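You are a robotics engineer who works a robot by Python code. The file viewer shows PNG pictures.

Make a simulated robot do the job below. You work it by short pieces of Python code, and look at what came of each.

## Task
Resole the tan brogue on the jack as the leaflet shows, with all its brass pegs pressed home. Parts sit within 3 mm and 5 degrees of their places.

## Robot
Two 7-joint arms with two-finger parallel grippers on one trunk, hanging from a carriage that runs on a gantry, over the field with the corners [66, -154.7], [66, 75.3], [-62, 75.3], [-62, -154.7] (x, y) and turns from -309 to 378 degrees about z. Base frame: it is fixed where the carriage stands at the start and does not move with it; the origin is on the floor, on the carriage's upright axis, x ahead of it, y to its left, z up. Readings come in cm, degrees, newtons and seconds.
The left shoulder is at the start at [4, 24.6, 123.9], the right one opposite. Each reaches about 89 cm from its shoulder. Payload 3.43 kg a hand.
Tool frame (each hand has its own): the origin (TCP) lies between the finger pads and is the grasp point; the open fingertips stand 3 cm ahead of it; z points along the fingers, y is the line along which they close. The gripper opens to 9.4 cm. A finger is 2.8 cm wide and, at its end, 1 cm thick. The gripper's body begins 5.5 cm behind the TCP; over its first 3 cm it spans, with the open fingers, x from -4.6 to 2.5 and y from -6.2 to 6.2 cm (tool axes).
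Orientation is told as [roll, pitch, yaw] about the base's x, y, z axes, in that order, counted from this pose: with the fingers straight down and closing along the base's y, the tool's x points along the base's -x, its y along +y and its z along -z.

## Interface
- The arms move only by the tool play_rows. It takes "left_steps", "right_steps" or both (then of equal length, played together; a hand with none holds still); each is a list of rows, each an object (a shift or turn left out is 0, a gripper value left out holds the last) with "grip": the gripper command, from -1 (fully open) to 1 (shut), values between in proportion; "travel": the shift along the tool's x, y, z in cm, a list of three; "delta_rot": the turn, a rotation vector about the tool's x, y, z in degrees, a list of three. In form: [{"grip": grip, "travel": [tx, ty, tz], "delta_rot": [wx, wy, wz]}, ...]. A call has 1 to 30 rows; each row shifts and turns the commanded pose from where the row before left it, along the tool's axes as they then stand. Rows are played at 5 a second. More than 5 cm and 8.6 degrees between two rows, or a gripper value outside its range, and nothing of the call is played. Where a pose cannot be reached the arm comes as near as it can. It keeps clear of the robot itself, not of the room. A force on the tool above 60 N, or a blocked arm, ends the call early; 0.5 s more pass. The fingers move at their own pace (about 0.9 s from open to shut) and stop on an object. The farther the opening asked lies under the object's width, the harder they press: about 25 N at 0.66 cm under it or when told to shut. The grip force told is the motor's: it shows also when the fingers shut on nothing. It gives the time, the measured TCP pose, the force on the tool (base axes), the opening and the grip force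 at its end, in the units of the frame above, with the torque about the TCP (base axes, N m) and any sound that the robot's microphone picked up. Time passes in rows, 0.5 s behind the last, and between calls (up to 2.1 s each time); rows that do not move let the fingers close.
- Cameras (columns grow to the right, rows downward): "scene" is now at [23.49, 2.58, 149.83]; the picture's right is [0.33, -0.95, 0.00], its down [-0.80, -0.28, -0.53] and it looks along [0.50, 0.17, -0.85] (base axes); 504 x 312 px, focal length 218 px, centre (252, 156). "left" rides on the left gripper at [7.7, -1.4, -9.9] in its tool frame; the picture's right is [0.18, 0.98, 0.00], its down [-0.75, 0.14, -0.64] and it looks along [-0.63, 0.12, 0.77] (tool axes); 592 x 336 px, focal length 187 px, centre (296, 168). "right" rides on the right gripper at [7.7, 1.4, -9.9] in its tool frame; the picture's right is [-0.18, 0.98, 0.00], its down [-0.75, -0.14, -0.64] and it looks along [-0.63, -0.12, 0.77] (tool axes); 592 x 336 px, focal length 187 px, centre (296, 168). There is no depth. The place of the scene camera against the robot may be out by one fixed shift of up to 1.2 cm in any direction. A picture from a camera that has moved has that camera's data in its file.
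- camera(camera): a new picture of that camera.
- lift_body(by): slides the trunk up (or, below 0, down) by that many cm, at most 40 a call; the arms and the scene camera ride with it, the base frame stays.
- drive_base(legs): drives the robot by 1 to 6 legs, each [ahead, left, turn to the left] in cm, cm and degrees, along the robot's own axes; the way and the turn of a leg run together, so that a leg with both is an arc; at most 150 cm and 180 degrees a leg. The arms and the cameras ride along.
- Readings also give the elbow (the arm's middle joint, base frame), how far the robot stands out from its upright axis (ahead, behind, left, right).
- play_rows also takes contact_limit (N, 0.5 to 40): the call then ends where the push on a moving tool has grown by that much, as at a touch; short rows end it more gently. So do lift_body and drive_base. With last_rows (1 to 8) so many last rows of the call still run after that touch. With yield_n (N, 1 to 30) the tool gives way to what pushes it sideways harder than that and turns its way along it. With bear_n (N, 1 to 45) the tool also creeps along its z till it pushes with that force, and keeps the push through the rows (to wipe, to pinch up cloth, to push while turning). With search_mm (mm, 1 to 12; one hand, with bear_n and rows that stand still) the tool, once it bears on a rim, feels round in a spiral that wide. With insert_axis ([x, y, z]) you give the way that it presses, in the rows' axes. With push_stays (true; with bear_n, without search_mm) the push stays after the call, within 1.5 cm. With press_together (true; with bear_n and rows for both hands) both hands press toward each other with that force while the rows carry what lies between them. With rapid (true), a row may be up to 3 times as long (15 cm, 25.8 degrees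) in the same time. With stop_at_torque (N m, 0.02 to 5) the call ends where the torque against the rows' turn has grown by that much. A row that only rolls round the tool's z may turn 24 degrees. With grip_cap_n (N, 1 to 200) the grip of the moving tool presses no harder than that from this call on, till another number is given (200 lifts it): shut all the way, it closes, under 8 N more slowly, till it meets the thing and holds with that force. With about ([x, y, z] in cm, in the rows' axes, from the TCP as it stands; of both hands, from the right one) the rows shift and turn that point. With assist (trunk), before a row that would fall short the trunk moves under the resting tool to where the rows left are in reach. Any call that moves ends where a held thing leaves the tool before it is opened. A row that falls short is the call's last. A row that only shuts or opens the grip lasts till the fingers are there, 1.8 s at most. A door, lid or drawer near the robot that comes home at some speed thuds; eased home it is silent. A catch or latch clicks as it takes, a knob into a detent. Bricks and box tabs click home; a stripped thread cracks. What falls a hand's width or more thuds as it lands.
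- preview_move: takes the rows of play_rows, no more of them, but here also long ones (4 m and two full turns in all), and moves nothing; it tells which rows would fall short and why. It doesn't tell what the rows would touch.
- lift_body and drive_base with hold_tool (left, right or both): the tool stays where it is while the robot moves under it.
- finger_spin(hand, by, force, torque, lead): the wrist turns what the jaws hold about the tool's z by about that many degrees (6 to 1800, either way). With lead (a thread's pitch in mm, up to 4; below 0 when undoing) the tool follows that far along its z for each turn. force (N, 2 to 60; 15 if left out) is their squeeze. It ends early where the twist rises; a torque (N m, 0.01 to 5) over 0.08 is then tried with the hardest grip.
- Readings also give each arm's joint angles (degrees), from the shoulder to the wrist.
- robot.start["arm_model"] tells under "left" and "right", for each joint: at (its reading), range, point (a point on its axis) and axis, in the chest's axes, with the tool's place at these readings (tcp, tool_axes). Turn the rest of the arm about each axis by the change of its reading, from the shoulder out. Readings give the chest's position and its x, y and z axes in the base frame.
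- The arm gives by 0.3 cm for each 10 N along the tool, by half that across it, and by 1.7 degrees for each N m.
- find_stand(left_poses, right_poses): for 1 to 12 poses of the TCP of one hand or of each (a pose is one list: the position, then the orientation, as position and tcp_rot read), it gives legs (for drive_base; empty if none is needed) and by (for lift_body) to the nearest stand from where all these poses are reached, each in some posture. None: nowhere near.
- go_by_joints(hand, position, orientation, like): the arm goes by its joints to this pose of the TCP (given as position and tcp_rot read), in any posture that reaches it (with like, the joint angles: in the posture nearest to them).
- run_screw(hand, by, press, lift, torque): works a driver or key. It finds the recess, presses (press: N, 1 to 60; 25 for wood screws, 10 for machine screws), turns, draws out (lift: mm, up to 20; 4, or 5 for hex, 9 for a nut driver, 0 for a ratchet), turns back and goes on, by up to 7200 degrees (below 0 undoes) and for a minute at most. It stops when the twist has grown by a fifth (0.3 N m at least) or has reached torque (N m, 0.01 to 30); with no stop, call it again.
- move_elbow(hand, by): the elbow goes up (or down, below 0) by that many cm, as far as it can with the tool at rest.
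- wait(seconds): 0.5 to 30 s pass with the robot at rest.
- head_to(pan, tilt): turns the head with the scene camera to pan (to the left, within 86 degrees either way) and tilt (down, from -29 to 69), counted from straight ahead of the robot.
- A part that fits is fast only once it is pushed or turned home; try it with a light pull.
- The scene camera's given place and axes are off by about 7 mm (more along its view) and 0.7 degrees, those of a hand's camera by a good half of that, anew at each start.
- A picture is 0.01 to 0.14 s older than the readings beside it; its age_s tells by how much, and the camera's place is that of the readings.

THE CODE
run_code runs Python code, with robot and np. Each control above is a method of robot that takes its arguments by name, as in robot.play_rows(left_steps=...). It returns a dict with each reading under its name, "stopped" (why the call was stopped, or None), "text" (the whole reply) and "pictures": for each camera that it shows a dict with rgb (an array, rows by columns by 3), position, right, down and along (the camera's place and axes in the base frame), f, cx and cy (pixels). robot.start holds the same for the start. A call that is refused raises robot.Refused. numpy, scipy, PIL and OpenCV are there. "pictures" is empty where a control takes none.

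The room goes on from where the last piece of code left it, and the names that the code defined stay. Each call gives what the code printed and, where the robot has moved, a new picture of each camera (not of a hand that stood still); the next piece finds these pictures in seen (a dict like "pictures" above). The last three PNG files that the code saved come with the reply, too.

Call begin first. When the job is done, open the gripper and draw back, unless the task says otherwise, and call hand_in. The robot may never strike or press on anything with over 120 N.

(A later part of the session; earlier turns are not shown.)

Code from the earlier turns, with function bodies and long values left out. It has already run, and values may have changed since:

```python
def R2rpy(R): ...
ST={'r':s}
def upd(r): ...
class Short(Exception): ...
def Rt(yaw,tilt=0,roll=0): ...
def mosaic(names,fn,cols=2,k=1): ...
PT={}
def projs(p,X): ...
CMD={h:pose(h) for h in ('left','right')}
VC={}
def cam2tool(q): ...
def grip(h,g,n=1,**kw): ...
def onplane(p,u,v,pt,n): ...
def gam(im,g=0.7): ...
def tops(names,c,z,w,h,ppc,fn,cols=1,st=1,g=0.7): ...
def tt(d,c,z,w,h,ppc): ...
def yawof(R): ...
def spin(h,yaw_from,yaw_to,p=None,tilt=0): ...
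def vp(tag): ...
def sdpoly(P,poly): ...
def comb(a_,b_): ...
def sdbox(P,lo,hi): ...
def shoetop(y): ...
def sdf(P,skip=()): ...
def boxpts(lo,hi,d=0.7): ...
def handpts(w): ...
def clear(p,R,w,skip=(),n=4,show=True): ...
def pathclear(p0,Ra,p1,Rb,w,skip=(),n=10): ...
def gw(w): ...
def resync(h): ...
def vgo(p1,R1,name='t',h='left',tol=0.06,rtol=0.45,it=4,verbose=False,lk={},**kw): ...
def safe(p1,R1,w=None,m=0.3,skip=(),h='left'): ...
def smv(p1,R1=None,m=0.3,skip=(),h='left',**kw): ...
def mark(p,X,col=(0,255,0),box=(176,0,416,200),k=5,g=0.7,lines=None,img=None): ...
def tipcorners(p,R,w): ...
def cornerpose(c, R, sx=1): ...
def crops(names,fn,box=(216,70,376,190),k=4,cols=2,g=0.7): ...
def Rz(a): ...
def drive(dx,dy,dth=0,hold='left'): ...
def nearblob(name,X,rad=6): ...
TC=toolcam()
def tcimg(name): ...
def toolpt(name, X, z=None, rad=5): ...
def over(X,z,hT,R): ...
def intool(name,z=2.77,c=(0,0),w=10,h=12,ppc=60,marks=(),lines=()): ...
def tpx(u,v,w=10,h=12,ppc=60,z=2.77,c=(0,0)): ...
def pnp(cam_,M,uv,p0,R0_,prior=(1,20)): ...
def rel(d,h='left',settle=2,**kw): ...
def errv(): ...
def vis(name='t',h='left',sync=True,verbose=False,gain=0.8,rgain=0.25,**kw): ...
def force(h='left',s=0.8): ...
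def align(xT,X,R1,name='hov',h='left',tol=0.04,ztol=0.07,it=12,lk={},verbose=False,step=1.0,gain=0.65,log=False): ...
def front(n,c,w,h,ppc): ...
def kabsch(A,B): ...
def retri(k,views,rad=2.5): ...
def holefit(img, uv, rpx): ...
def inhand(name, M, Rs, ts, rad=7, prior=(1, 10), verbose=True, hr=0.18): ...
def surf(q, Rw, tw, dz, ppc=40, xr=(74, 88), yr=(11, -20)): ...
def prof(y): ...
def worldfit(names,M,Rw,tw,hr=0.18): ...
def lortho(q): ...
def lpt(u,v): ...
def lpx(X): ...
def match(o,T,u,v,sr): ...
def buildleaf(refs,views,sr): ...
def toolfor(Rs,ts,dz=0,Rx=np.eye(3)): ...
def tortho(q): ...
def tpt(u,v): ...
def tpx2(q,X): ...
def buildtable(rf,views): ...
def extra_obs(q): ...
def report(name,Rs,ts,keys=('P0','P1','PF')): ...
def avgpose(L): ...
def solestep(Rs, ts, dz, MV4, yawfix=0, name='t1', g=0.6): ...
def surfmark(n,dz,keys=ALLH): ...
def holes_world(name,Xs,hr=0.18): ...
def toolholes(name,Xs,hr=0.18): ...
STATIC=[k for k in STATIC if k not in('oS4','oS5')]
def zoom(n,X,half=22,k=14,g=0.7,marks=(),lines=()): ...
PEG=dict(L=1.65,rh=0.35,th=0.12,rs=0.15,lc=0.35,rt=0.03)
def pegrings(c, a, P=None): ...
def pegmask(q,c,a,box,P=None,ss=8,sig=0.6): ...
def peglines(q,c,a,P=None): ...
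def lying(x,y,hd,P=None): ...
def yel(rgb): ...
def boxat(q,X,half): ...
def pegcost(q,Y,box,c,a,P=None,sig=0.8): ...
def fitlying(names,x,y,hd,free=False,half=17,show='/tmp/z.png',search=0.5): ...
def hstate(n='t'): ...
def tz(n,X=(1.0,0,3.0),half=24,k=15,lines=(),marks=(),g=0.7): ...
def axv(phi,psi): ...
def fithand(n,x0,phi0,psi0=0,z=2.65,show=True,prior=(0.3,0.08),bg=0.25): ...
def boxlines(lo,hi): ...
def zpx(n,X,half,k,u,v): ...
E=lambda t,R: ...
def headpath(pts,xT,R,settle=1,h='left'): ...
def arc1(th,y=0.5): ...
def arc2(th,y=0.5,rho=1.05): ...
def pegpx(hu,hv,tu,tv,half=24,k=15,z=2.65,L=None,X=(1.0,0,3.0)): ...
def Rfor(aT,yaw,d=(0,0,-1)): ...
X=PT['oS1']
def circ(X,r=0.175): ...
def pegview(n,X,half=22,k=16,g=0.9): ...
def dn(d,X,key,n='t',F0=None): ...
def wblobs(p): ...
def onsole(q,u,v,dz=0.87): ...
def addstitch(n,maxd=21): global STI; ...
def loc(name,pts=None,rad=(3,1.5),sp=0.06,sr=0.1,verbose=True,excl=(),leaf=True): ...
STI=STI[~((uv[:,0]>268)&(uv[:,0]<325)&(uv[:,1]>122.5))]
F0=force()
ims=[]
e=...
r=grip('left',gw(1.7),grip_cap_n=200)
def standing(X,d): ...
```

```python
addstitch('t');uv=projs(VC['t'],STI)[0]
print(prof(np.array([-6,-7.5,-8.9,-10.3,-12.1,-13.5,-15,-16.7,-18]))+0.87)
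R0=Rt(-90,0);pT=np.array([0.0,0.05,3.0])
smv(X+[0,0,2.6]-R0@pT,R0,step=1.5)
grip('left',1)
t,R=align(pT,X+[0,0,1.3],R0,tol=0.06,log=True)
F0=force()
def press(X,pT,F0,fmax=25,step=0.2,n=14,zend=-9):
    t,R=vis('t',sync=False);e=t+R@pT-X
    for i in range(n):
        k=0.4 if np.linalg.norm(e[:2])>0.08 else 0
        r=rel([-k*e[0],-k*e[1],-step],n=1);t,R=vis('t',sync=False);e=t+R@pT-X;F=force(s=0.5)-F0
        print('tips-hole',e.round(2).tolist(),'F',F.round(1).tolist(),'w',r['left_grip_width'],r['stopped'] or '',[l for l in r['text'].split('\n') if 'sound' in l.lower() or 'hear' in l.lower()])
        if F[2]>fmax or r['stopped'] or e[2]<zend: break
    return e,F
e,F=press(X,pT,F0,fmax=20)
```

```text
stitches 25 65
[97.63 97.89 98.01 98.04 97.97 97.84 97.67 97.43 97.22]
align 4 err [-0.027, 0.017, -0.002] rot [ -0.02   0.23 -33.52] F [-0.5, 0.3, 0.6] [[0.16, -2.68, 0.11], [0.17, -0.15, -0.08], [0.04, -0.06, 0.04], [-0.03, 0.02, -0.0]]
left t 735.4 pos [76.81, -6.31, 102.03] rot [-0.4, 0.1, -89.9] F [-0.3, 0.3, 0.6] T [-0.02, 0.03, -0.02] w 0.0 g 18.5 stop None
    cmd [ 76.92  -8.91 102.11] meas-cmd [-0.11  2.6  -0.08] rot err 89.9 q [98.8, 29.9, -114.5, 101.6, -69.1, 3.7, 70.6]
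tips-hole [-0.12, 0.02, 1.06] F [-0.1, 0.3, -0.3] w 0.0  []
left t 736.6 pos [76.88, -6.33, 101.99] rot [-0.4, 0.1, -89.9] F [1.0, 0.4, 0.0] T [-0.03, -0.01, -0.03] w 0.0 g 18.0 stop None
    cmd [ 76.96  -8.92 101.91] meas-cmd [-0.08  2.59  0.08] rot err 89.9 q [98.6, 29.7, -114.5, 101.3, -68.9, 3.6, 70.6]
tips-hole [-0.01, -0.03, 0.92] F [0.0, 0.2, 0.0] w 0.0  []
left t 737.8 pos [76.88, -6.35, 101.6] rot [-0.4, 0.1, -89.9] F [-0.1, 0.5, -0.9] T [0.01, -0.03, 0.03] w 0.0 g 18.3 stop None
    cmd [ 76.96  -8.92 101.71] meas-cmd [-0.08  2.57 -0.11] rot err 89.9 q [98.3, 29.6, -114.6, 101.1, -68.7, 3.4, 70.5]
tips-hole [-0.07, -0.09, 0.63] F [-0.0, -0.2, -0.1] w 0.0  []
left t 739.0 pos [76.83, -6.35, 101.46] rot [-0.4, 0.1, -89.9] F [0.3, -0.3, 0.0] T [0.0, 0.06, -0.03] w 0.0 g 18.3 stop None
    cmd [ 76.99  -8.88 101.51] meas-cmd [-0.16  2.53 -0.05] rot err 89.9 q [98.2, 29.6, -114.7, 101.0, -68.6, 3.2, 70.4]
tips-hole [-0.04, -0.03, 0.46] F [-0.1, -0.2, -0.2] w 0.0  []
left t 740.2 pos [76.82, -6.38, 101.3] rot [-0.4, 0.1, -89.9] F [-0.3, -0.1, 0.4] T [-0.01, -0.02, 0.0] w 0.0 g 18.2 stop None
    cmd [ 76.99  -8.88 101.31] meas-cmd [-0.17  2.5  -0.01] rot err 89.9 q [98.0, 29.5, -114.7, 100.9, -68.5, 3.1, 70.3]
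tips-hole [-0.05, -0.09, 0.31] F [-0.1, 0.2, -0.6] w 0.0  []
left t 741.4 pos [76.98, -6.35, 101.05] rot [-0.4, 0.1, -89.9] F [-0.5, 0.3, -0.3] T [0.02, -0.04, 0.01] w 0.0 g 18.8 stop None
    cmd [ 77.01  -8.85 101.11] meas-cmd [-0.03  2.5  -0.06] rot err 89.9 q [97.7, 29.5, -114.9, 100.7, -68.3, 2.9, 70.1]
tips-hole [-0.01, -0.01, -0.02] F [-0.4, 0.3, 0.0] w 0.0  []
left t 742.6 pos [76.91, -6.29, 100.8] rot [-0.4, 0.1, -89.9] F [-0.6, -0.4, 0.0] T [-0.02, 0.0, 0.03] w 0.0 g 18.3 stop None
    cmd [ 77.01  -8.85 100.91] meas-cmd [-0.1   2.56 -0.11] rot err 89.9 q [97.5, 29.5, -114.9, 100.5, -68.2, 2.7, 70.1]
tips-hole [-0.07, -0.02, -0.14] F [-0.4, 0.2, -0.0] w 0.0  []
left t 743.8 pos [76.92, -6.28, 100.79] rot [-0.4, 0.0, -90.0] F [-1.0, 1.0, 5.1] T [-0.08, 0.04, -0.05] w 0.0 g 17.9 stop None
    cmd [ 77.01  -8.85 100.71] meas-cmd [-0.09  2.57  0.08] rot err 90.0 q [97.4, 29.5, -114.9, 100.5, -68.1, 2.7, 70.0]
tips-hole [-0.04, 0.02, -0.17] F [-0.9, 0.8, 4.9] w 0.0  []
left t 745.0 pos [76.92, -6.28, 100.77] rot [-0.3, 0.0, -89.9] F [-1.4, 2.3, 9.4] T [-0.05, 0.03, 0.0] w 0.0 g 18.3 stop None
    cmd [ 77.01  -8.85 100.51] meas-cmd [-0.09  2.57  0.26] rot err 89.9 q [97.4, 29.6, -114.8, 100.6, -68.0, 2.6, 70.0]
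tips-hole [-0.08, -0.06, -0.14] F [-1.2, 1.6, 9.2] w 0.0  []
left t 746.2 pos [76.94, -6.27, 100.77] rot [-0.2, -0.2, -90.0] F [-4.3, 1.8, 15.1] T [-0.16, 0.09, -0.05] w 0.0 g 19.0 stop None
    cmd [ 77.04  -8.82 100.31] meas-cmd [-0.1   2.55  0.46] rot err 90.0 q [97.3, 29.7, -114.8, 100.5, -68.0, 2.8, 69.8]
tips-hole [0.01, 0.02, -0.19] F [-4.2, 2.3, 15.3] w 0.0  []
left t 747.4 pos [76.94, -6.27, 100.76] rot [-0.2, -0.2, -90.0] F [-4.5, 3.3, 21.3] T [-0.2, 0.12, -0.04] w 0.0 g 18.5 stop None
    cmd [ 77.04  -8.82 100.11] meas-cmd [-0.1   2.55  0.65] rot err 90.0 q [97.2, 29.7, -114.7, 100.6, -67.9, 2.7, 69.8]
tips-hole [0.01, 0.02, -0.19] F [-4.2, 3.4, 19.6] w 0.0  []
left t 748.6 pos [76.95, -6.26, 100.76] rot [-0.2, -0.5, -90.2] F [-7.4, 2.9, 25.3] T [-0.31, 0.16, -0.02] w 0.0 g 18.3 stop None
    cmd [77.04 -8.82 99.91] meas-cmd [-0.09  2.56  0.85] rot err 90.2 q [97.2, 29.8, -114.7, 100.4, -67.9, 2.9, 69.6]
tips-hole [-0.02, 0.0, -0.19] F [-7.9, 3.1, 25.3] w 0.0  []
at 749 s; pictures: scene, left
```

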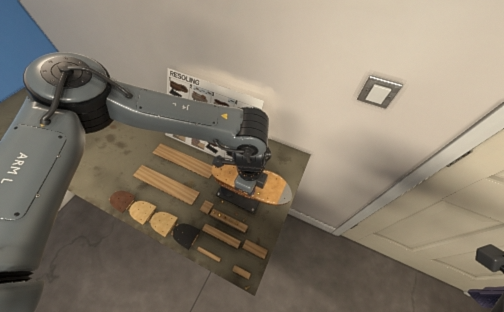

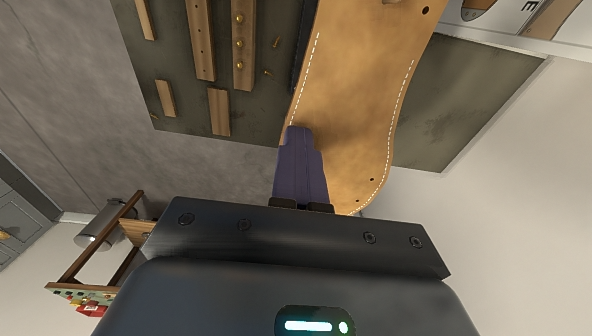

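```python
r=upd(robot.play_rows(left_steps=[{'travel':[0,0,-0.9]}]*4+[{'travel':[0,0,0]}]))
R0=np.diag([-1.,1.,-1.])
resync('left');print(CMD['left'],R2rpy(CMD['left'][1]))
import types,dis
used={}
def gl(code):
    s={i.argval for i in dis.get_instructions(code) if i.opname=='LOAD_GLOBAL'}
    for c_ in code.co_consts:
        if isinstance(c_,types.CodeType): s|=gl(c_)
    return s
for k_,v_ in list(globals().items()):
    if isinstance(v_,types.FunctionType) and v_.__globals__ is globals():
        for g_ in gl(v_.__code__):
            if g_ in globals() and not callable(globals()[g_]) and not isinstance(globals()[g_],types.ModuleType): used.setdefault(g_,[]).append(k_)
for g_ in sorted(used): print(g_,used[g_][:6])
t,R=vis('t',verbose=True)
mosaic([zoom('t',X,half=22,k=16,g=0.9)[0]],'/tmp/z.png',1)
```

```text
(array([ 76.88,  -6.46, 103.53]), array([[-0.,  1., -0.],
       [ 1.,  0.,  0.],
       [ 0., -0., -1.]])) [ -0.1   0.1 -89.9]
AM ['fk', 'ik']
BL ['shot', 'associate', 'sweep', 'loc', 'nearblob', 'loc0']
CAL ['corr', 'ba', 'ba2', 'cam2tool']
CAMOFF ['look', 'avgcam', 'cam2tool', 'toolcam']
CMD ['shot', 'resync', 'applyrows', 'mv', 'spin', 'vis']
GM ['blobs', 'worldfit', 'lortho', 'tortho', 'wblobs']
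INT ['corr', 'ba', 'ba2']
L ['b']
LF ['leafshot']
LH ['lortho', 'lpt', 'lpx']
LM ['extra_obs']
LO ['lortho', 'lpt', 'lpx', 'buildleaf']
LP ['leafshot']
LPP ['lortho', 'lpt', 'lpx', 'buildleaf']
LW ['lortho', 'lpt', 'lpx']
Lex ['lortho', 'lpt', 'lpx']
Ley ['lortho', 'lpt', 'lpx', 'buildleaf']
Ln ['leafshot']
Lu ['leafshot']
NV ['resync', 'vis']
OBS ['sdf', 'E']
PEG ['pegrings', 'lying', 'fitlying', 'fithand', 'pegpx', 'standing']
PH ['avgpose', 'solestep']
PT ['loc', 'retri', 'report', 'surfmark', 'loc0']
R0 ['rpy2R', 'R2rpy']
RCAM ['avgcam', 'cam2tool', 'toolcam']
Rnom ['inhand', 'solestep']
S ['a']
SHOE ['sdf', 'addstitch']
SHTOP ['shoetop']
ST ['upd', 'pose', 'chest', 'ik', 'shot', 'vp']
STATIC ['loc', 'loc0']
STI ['loc', 'addstitch']
TC ['tcimg', 'toolpt', 'tpx', 'inhand', 'toolholes', 'tz']
TH ['tortho', 'tpt', 'tpx2']
TM ['extra_obs']
TO ['tortho', 'tpt', 'tpx2']
TP ['tortho', 'tpt', 'tpx2']
TW ['tortho', 'tpt', 'tpx2']
V ['shot', 'mosaic', 'sd', 'associate', 'ba', 'sweep']
VC ['loc', 'tops', 'tt', 'nearblob', 'front', 'retri']
aT ['pegview']
cT ['pegview']
robot ['play', 'preview', 'cam', 'goto', 'shot', 'mv']
seeds ['sd']
tT ['dn']
t n (4, 11, 20) med 0.11 ex [-0.03  0.07 -0.03  0.1  -0.07  0.06] tool [ 76.81  -6.32 103.46] [ -0.05   0.23 -89.86]
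at 750 s; pictures: scene, left, z.png
```

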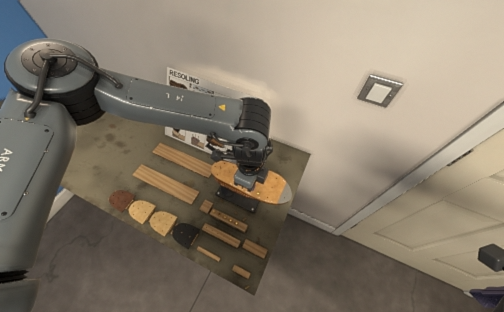

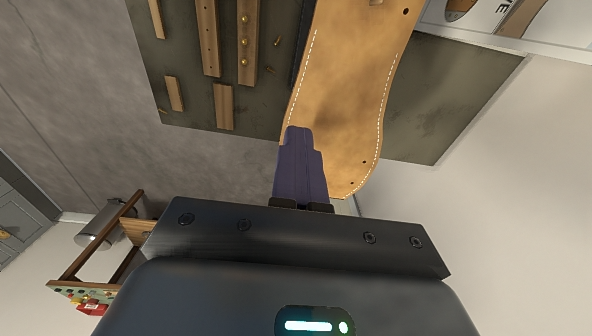

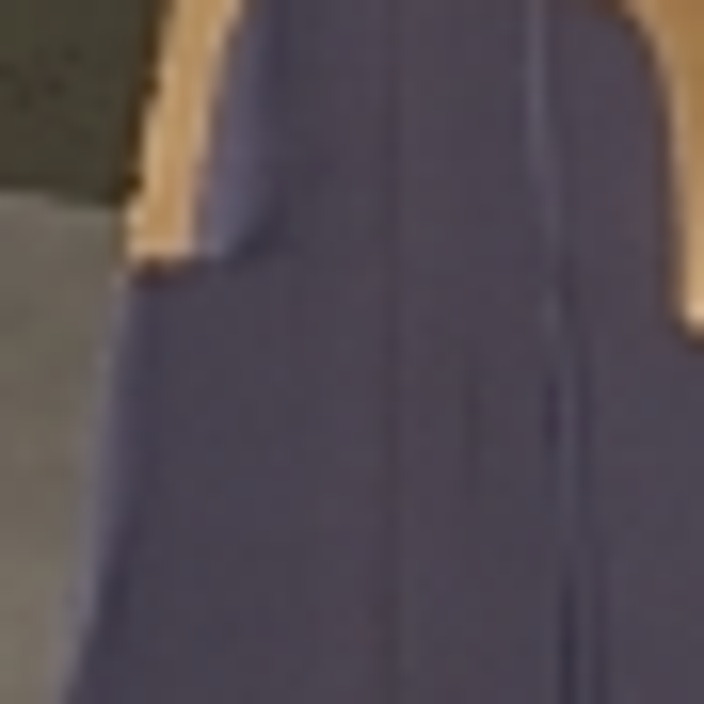

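```python
vis0=vis if 'vis0' not in globals() else vis0
def vis(name='t',h='left',**kw):
    assert np.allclose(R0,np.diag([-1,1,-1])),'R0 clobbered'
    t,R=vis0(name,h,**kw)
    if np.linalg.norm(t-np.array(ST['r'][h+'_position']))>0.7: raise Short('vision disagrees %s %s'%(t,ST['r'][h+'_position']))
    return t,R
RV=Rt(-90,0)
smv(X+[0,-2.0,2.6]-RV@pT,RV,step=1.5,settle=2)
t,R=vis('t',verbose=True)
mosaic([zoom('t',X,half=22,k=16,g=0.9)[0],zoom('t',X,half=22,k=16,g=0.9,lines=peglines(VC['t'],*standing(X,0.55)))[0]],'/tmp/z.png',2)
```

```text
t n (3, 0, 39) med 0.16 ex [-0.02 -0.04 -0.11  0.06 -0.01 -0.1 ] tool [ 76.88 -10.9  103.57] [  0.06  -0.31 -89.92]
at 752 s; pictures: scene, left, z.png
```

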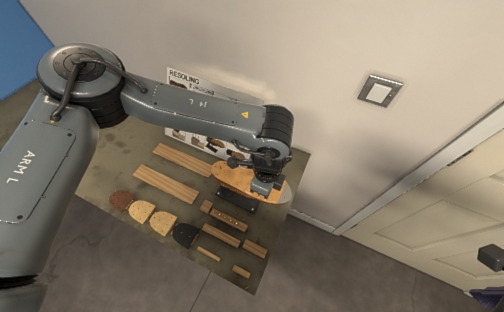

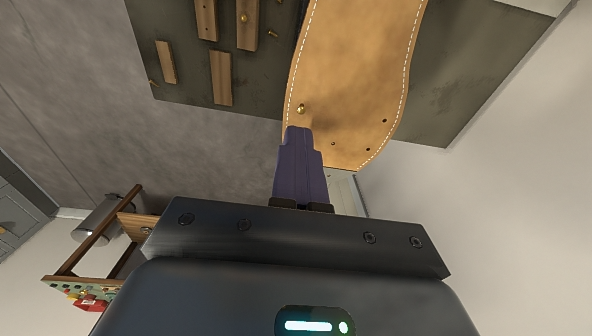

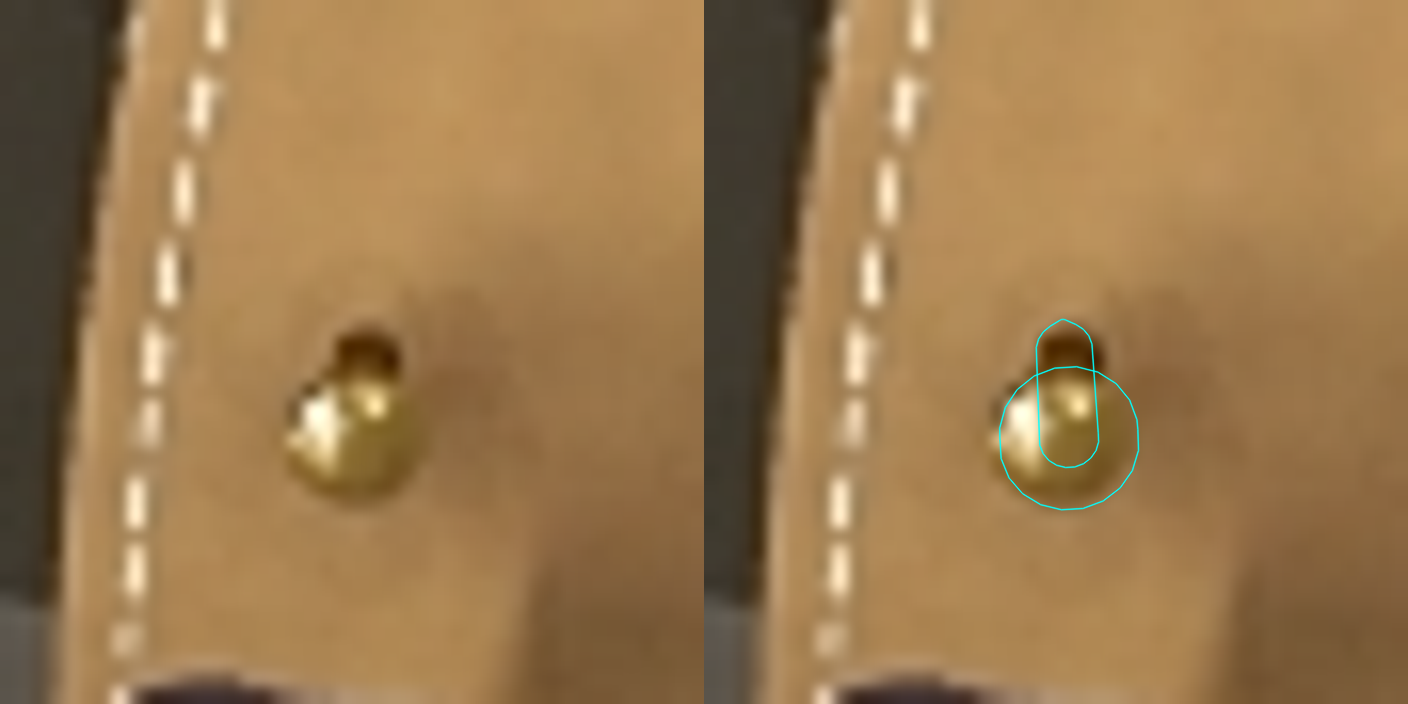

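```python
smv(X+[0,0,2.0]-RV@pT,RV,step=1.5)
t,R=align(pT,X+[-0.03,0,1.3],RV,tol=0.06,log=True)
F0=force()
e,F=press(X,pT,F0,fmax=20)
```

```text
align 2 err [0.034, -0.041, 0.039] rot [-0.29 -0.05  0.08] F [0.5, -0.1, 0.7] [[0.07, 0.09, -0.1], [0.03, -0.04, 0.04]]
tips-hole [0.01, -0.03, 1.14] F [-0.0, 0.0, -0.4] w 0.0  []
tips-hole [0.0, -0.03, 1.04] F [0.1, 0.7, 2.1] w 0.0  []
tips-hole [-0.0, -0.08, 0.75] F [-0.3, -0.3, 0.2] w 0.0  []
tips-hole [0.02, -0.05, 0.75] F [-1.1, 0.3, 4.6] w 0.0  []
tips-hole [0.07, -0.07, 0.68] F [-1.6, 1.5, 9.1] w 0.0  []
left t 760.9 pos [77.02, -8.93, 101.7] rot [0.1, -0.4, -89.8] F [-1.4, 0.6, 10.5] T [0.02, 0.09, 0.02] w 0.0 g 18.5 stop None
    cmd [ 76.92  -8.94 101.15] meas-cmd [0.1  0.01 0.55] rot err 0.46 q [98.0, 26.2, -113.6, 99.8, -68.8, 3.8, 72.8]
tips-hole [0.05, -0.04, 0.6] F [-1.9, 0.8, 11.0] w 0.0  []
left t 762.1 pos [77.02, -8.91, 101.65] rot [0.1, -0.4, -89.9] F [-2.0, -0.4, 13.4] T [-0.01, 0.06, -0.01] w 0.0 g 18.4 stop None
    cmd [ 76.92  -8.94 100.95] meas-cmd [0.1  0.03 0.7 ] rot err 0.42 q [97.9, 26.3, -113.6, 99.9, -68.7, 3.7, 72.8]
tips-hole [0.04, -0.02, 0.55] F [-2.2, 0.2, 13.4] w 0.0  []
left t 763.3 pos [76.92, -8.88, 101.32] rot [0.1, -0.4, -89.8] F [-2.0, 1.0, 11.4] T [0.01, 0.1, 0.02] w 0.0 g 18.1 stop None
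    cmd [ 76.92  -8.94 100.75] meas-cmd [0.   0.06 0.57] rot err 0.46 q [97.7, 26.1, -113.7, 99.5, -68.6, 3.6, 72.7]
tips-hole [0.03, -0.04, 0.28] F [-3.1, 0.8, 10.6] w 0.0  []
left t 764.5 pos [76.95, -9.03, 101.22] rot [0.1, -0.4, -89.8] F [-1.8, 1.3, 10.7] T [0.05, 0.06, 0.0] w 0.0 g 18.7 stop None
    cmd [ 76.92  -8.94 100.55] meas-cmd [ 0.03 -0.09  0.67] rot err 0.46 q [97.5, 26.0, -113.8, 99.5, -68.5, 3.4, 72.7]
tips-hole [0.03, -0.04, 0.14] F [-2.8, 1.2, 10.9] w 0.0  []
left t 765.7 pos [76.95, -9.02, 101.18] rot [0.1, -0.4, -90.0] F [-2.3, 0.2, 18.6] T [0.04, 0.12, 0.02] w 0.0 g 18.4 stop None
    cmd [ 76.92  -8.94 100.35] meas-cmd [ 0.03 -0.08  0.83] rot err 0.41 q [97.4, 26.2, -113.7, 99.6, -68.4, 3.3, 72.6]
tips-hole [0.03, -0.04, 0.12] F [-3.3, 0.4, 17.8] w 0.0  []
left t 766.9 pos [76.95, -9.03, 101.17] rot [0.0, -0.2, -89.9] F [-6.6, 1.0, 23.6] T [0.07, 0.19, -0.01] w 0.0 g 18.8 stop None
    cmd [ 76.92  -8.94 100.15] meas-cmd [ 0.03 -0.09  1.02] rot err 0.22 q [97.4, 26.0, -113.7, 99.4, -68.5, 3.4, 72.6]
tips-hole [0.03, -0.05, 0.1] F [-5.6, 1.9, 23.8] w 0.0  []
at 767 s; pictures: scene, left
```

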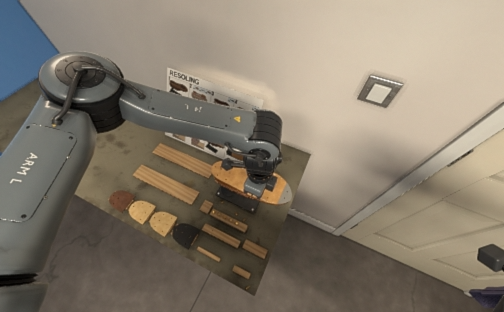

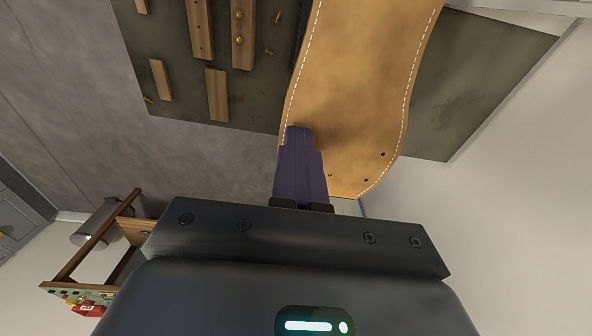

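```python
r=rel([0,0,3.2],n=4);resync('left')
smv(X+[0,-2.5,2.6]-Rt(-90,-30)@pT,Rt(-90,-30),step=1.5,settle=2)
t,R=vis('t',verbose=True)
mosaic([zoom('t',X,half=22,k=16,g=0.9)[0],zoom('t',X,half=22,k=16,g=0.9,lines=peglines(VC['t'],*standing(X,1.44)))[0]],'/tmp/z.png',2)
```

```text
t n (3, 0, 36) med 0.19 ex [-0.04 -0.08 -0.06 -0.03  0.   -0.04] tool [ 76.74 -10.07 103.36] [  0.23 -30.07 -90.25]
at 770 s; pictures: scene, left, z.png
```

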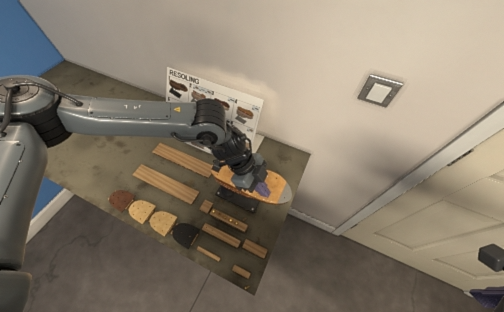

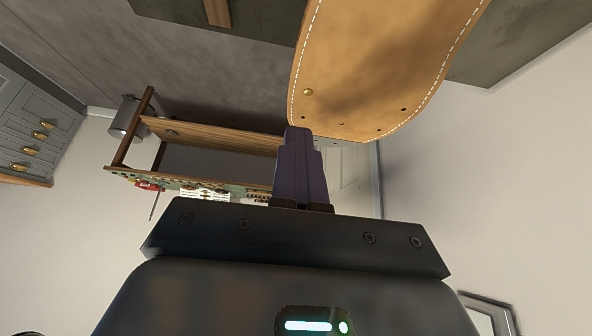

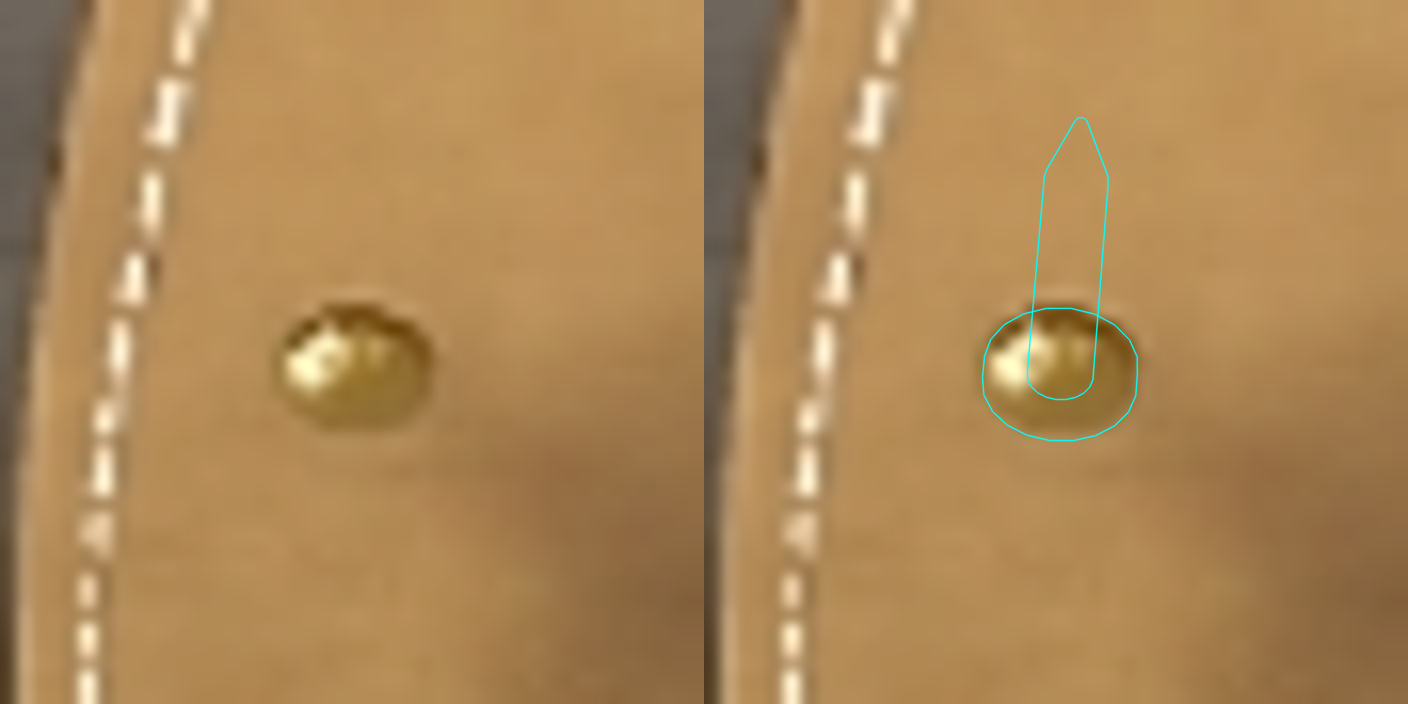

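```python
def turnmove(p1,yaw0,yaw1,tilt0=0,tilt1=0,m=0.5,**kw):
    p0=CMD['left'][0].copy();n=max(1,int(np.ceil(abs(yaw1-yaw0)/70)))
    for i in range(1,n+1):
        s=i/n;r=smv(p0+s*(np.array(p1,float)-p0),Rt(yaw0+s*(yaw1-yaw0),tilt0+s*(tilt1-tilt0)),m=m,settle=0 if i<n else 2,**kw)
        if r['stopped']: raise Short(r['stopped'])
    return r
smv([70,-12,106],Rt(-90,-10),step=3)
grip('left',gw(1.5))
pg=(53.17,-16.31,-39);c,a_=lying(*pg);yaw=pg[2]-180;Rp=Rt(yaw,0);xT=np.array([0.72,0.04,2.64])
turnmove([55,-15.5,100],-90,yaw,-10,0)
smv(c+[0,0,4]-Rp@xT,Rp,step=3,settle=3)
vis('t',verbose=True);print(ST['r']['left_joint angles'])
pg=fitlying(['t'],*pg)
```

```text
t n (25, 0, 0) med 0.09 ex [ 0.04 -0.03  0.01 -0.13 -0.04 -0.04] tool [ 52.75 -15.53  87.24] [ -0.05  -0.28 140.83]
[82.5, 6.8, -130.7, 119.4, -55.8, -25.6, -21.9]
peg head [53.191, -16.35, 80.355] hd -38.9 [] cost 0.287
at 780 s; pictures: scene, left, z.png
```

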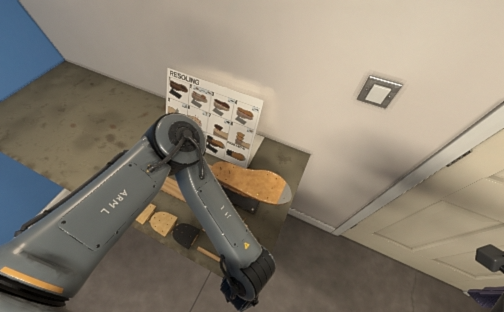

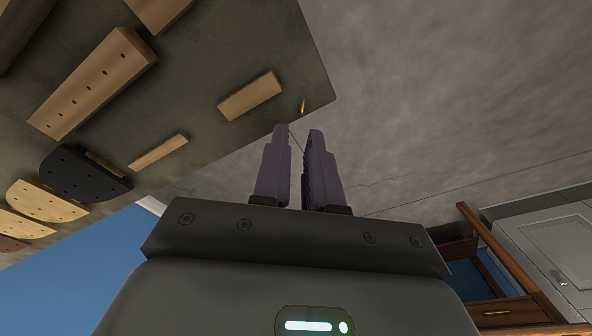

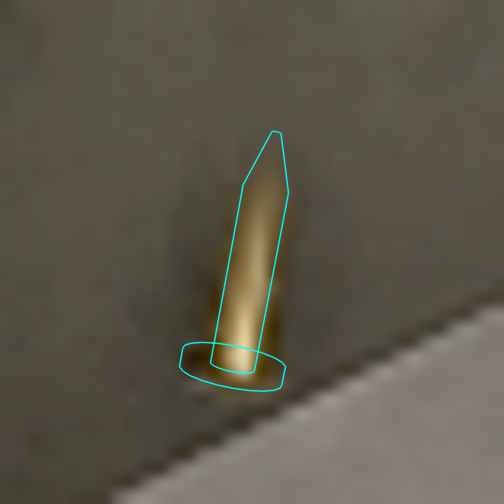

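```python
def approach(pg,xh=0.72,dyaw=0,skip=('table',),Rg=None,zt=2.64):
    c,a=lying(*pg);Rg=Rt(pg[2]-180+dyaw,0) if Rg is None else Rg;x_=np.array([xh,0.04,zt])
    clear(c-Rg@x_,Rg,ST['r']['left_grip_width']+0.1,skip=skip)
    align(x_,c+[0,0,1.6],Rg,tol=0.12,ztol=0.12,it=4)
    pg=fitlying(['hov'],*pg,show=None,search=0.12);c,a=lying(*pg)
    t,R=align(x_,c+[0,0,0.5],Rg,tol=0.05)
    F0=force();low=lambda t,R:min(p[2] for p in tipcorners(t,R,1.5))
    z=low(t,R);r=rel([0,0,-(z-80.09)],n=1)
    for i in range(5):
        t,R=vis('t',sync=False);z=low(t,R);F=force(s=0.5)-F0;hT=R.T@(c-t);print('tip z %.3f'%z,'head',hT,'F',F)
        if F[2]>0.8 or z<80.02: break
        d=R@np.array([0,(hT[1]-0.04)*0.6,0]);r=rel([d[0],d[1],-min(0.08,z-79.98)],n=1)
    mosaic([tz('t',half=26,k=14),tz('t',half=26,k=14,lines=peglines(TC,hT,R.T@a))],'/tmp/z.png',2)
    return pg,F0,hT
pg,F0,hT=approach(pg)
```

```text
[(0.86, 'fingers', 'blkH'), (7.75, 'body', 'blkH'), (8.42, 'fingers', 'blkF'), (8.85, 'fingers', 'blkS')]
align 2 err [0.012, 0.004, -0.03] rot [ 0.15  0.24 -0.25] F [-0.4, 0.0, -0.7] 
peg head [53.149, -16.304, 80.355] hd -40.0 [] cost 0.36
align 7 err [-0.054, -0.027, 0.06] rot [ 0.21  0.19 -0.25] F [-0.3, 0.1, 0.4] 
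tip z 80.021 head [ 0.63 -0.    2.67] F [-0.27  0.14 -0.01]
tip z 80.060 head [ 0.65 -0.05  2.71] F [-0.24  0.48  2.89]
at 788 s; pictures: scene, left, z.png
```

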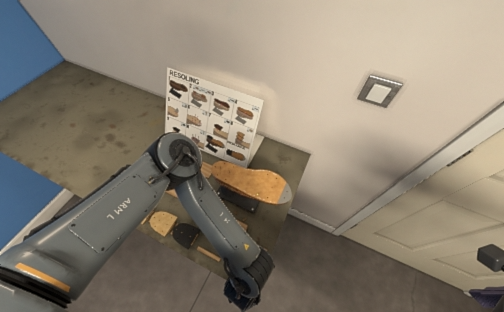

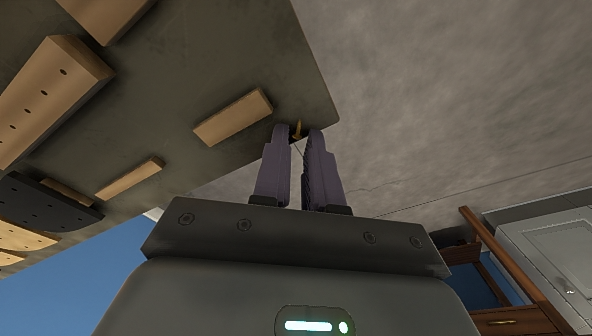

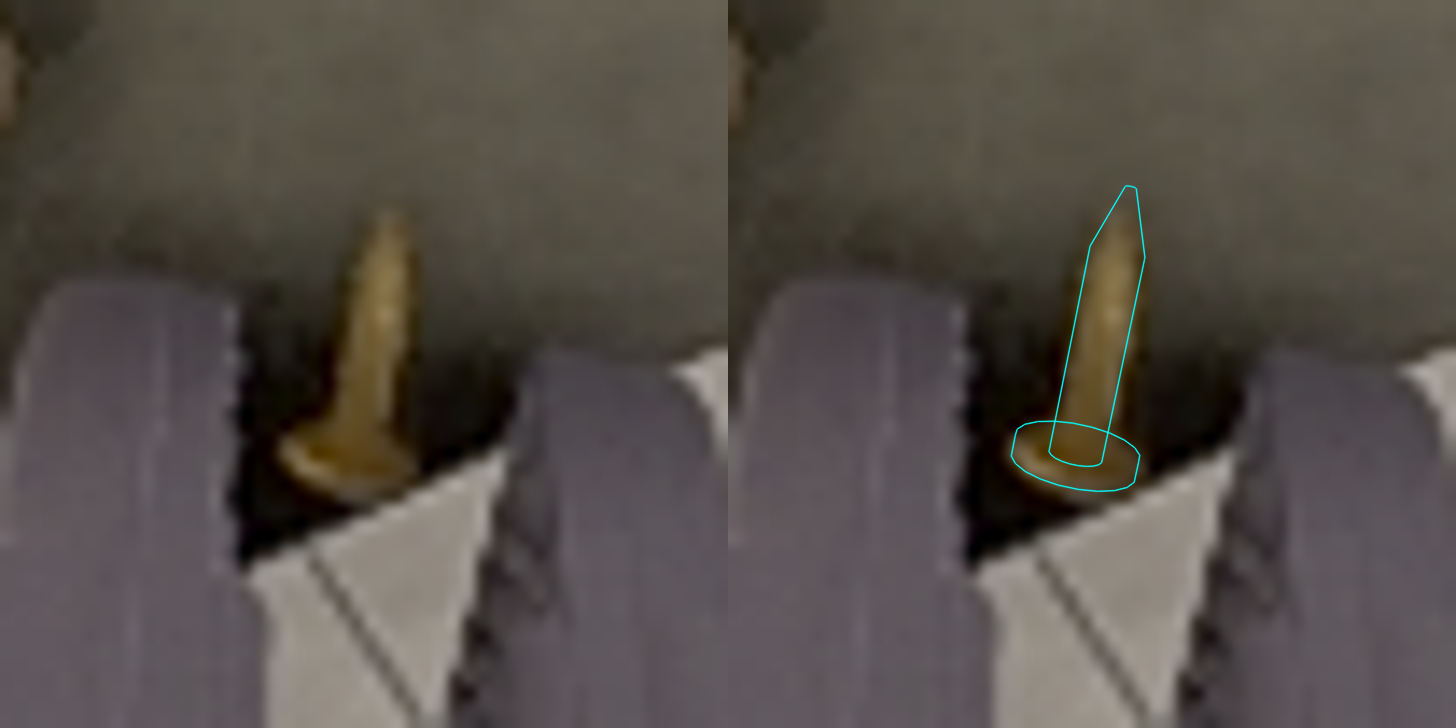

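```python
def pinch(F0,lift=2.5,d=(0,0,1)):
    F=force(s=0.5)-F0
    if F[2]>1.6: rel([0,0,(F[2]-0.9)*0.03],n=1);print('F',force(s=0.5)-F0)
    r=grip('left',gw(0.95),grip_cap_n=5)
    r=grip('left',gw(0.4),grip_cap_n=5);print(r['left_grip_width'],r['left_grasp_force'],r['stopped'])
    vis('t0',sync=False)
    if not 0.5<r['left_grip_width']<0.72: mosaic([tz('t0')],'/tmp/z.png',1);return False
    r=rel(np.array(d)*0.5,n=2)
    if lift and not r['stopped']: r=rel(np.array(d)*lift,n=4)
    print(r['left_grip_width'],r['left_grasp_force'],r['stopped'])
    vis('t',sync=True);mosaic([tz('t0'),tz('t')],'/tmp/z.png',2);return True
pinch(F0)
```

```text
F [ 0.43 -0.32  0.12]
0.57 11.4 None
0.57 11.6 None
at 793 s; pictures: scene, left, z.png
```

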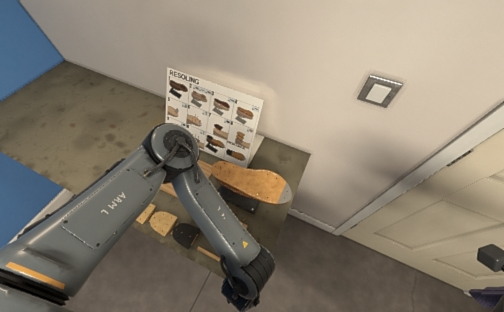

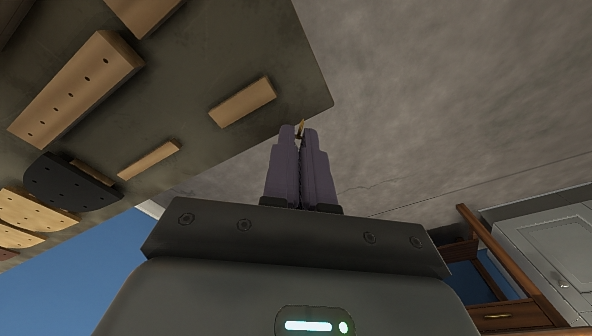

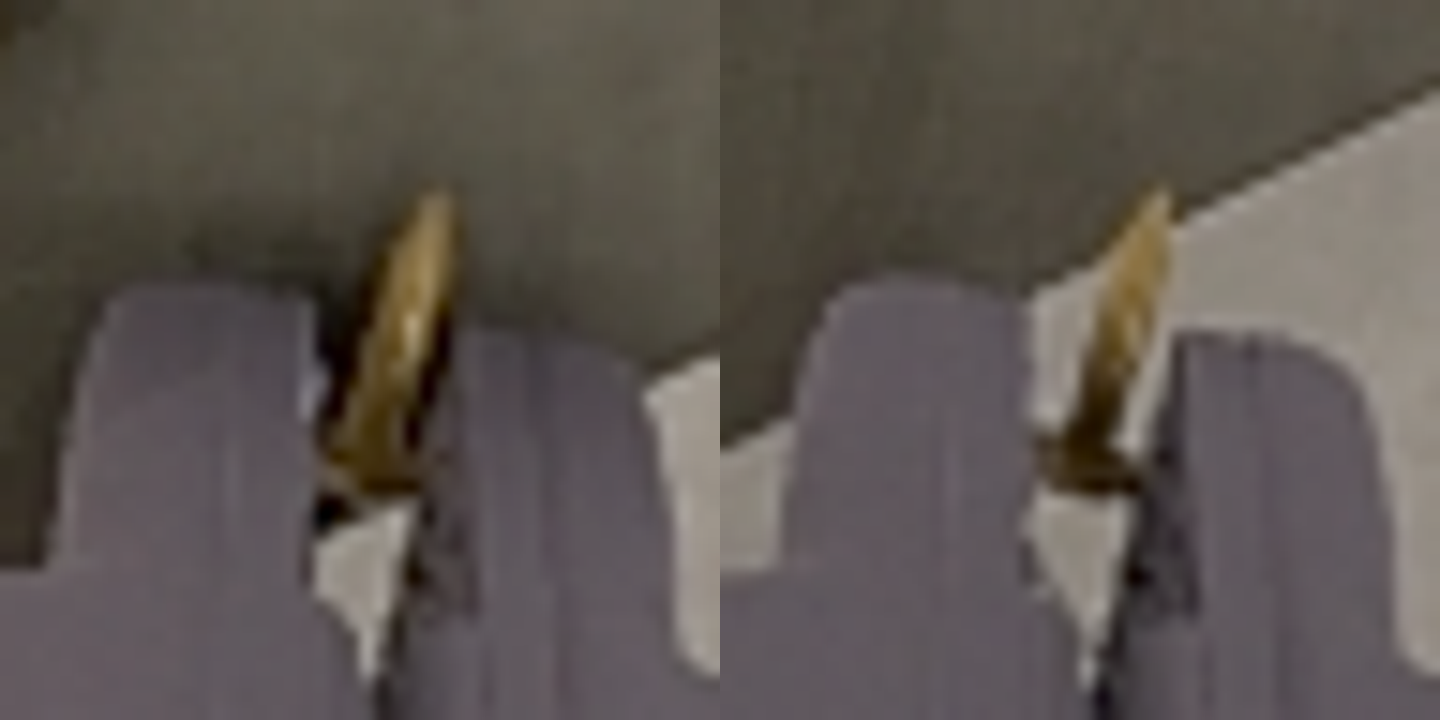

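```python
def swing(cT,th_end=-29,y=0.5):
    Rv=Rt(0,-35)
    smv(np.array([59.3,y,83.0])-Rv@cT,Rv,step=2,rstep=6)
    vis('t')
    align(cT,[58.6,y,81.47],Rv,tol=0.07,it=5)
    t,R=cam2tool(VC['hov']);ims=[tz('hov',half=24,k=11,g=0.55,lines=E(t,R))];F0=force(s=0.5)
    def step(pts):
        r=headpath(pts,cT,Rv,settle=2);t,R=vis('t',sync=False);H_=t+R@cT;CMD['left']=(H_-Rv@cT,Rv)
        d=H_[[0,2]]-[57.2,80.8];th=np.degrees(np.arctan2(d[0],d[1])-np.arcsin(.15/np.linalg.norm(d)))
        F=force(s=0.5)-F0;print('head',H_,'theta %.1f'%th,'w',r['left_grip_width'],'F',F);ims.append(tz('t',half=24,k=11,g=0.55,lines=E(t,R)))
        if r['stopped'] or r['left_grip_width']<0.5 or np.linalg.norm(F)>4: mosaic(ims,'/tmp/z.png',3);raise Short('swing trouble')
        return th
    step([[58.45,y,81.46]]+[arc1(x,y) for x in (45,40,35,30,25,20,15)])
    th=step([arc2(x,y) for x in (5,0,-5,-10,-15,-20)])
    for i in range(3):
        if th<th_end+4: break
        th=step([arc2((th+th_end)/2,y),arc2(th_end,y)])
    rel([0.6,0,0.6],n=2);rel([0.5,0,1.0],n=2)
    vis('t',sync=False);mosaic(ims,'/tmp/z1.png',3);mosaic([tz('t',g=0.55)],'/tmp/z.png',1)
    return th
c1,_=pegpx(367,467,445,185,z=2.68)
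smv(CMD['left'][0]+[4,3,4],step=2)
turnmove([60,-4,92],yaw,0,0,-15)
th=swing(c1)
```

```text
head [0.641, 0.077, 2.68] phi 37.9 psi 7.3 tip [1.815, 0.268, 3.594]
align 2 err [0.037, 0.05, 0.002] rot [ 0.07  0.1  -0.12] F [-0.1, -0.3, 0.1] 
head [57.77  0.62 81.73] theta 23.6 w 0.63 F [ 0.85 -0.12  0.17]
head [56.84  0.33 81.87] theta -26.1 w 0.63 F [ 0.63 -0.14  0.22]
at 813 s; pictures: scene, left, z1.png, z.png
```

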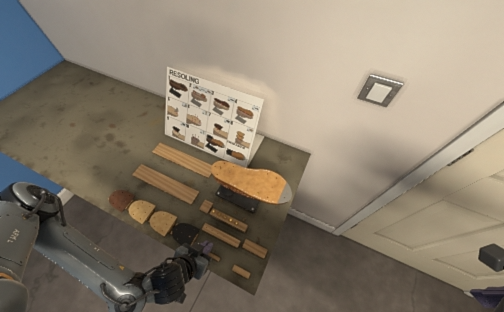

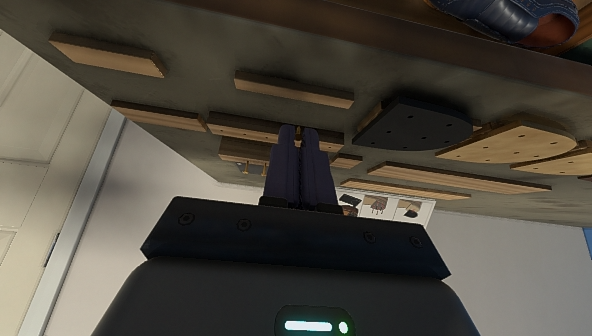

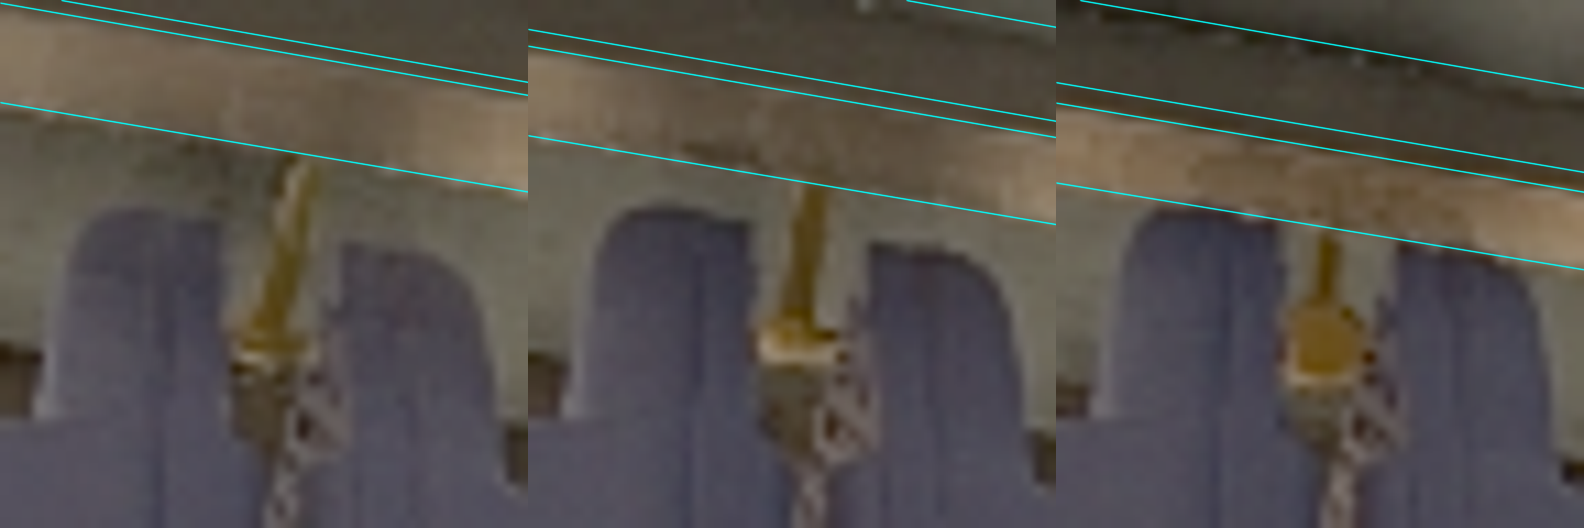

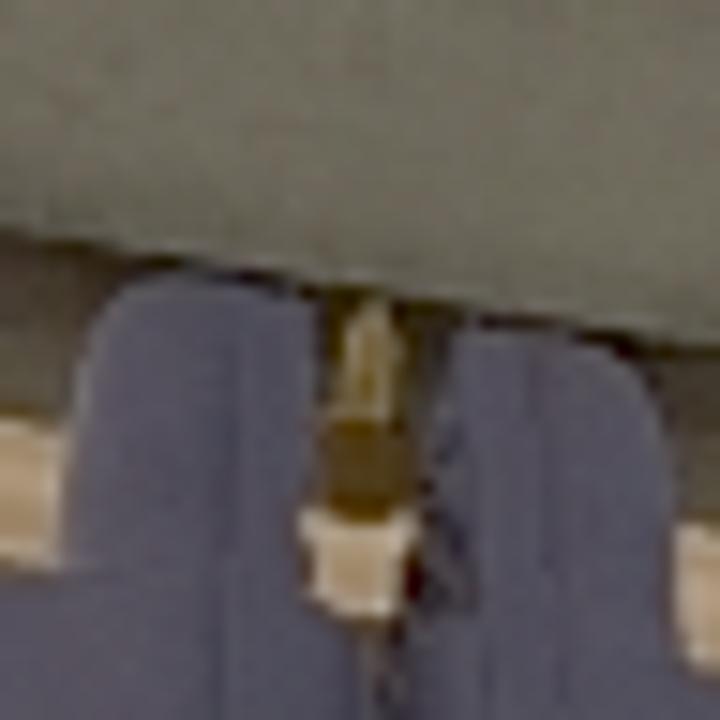

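```python
cT,aT=pegpx(366,469,377,292,z=2.68);tT=cT+aT*PEG['L'];Ri=Rfor(aT,-90);print(R2rpy(Ri))
smv(np.array([59.5,-3,87])-Rt(-15,-15)@cT,Rt(-15,-15),step=2,rstep=6,settle=2)
vis('t0')
smv([62,-8,100],Rt(-55,-8),step=2.5,rstep=6)
smv([71,-13,106],Ri,step=2.5,rstep=6)
X=PT['oS5']+[0,0,0.19]
smv(X+[0,0,2.5]-Ri@tT,Ri,step=2,settle=2)
t,R=vis('t1',verbose=True)
t,R=align(tT,X+[0,0,1.0],Ri,log=True,tol=0.06,it=4);print(VC['hov']['n'],ST['r']['left_grip_width'])
mosaic([tz('t0',half=22,k=16,g=0.6),tz('t0',half=22,k=16,g=0.6,lines=peglines(TC,cT,aT))]+pegview('hov',X),'/tmp/z.png',2)
```

```text
head [0.628, 0.074, 2.68] phi 80.5 psi 1.0 tip [0.876, 0.101, 4.159]
[ -1.02  -9.51 -89.92]
t1 n (3, 0, 10) med 0.26 ex [-0.09  0.02  0.06 -0.04  0.05 -0.04] tool [ 79.5  -16.88 104.11] [ -0.99  -9.67 -89.64]
align 4 err [-0.127, 0.075, 0.08] rot [-0.2   0.    0.54] F [-0.1, 0.2, 0.0] [[0.0, 0.09, -0.02], [0.07, -0.01, -0.08], [0.08, 0.05, 0.06], [-0.13, 0.08, 0.08]]
(3, 0, 9) 0.63
at 823 s; pictures: scene, left, z.png
```

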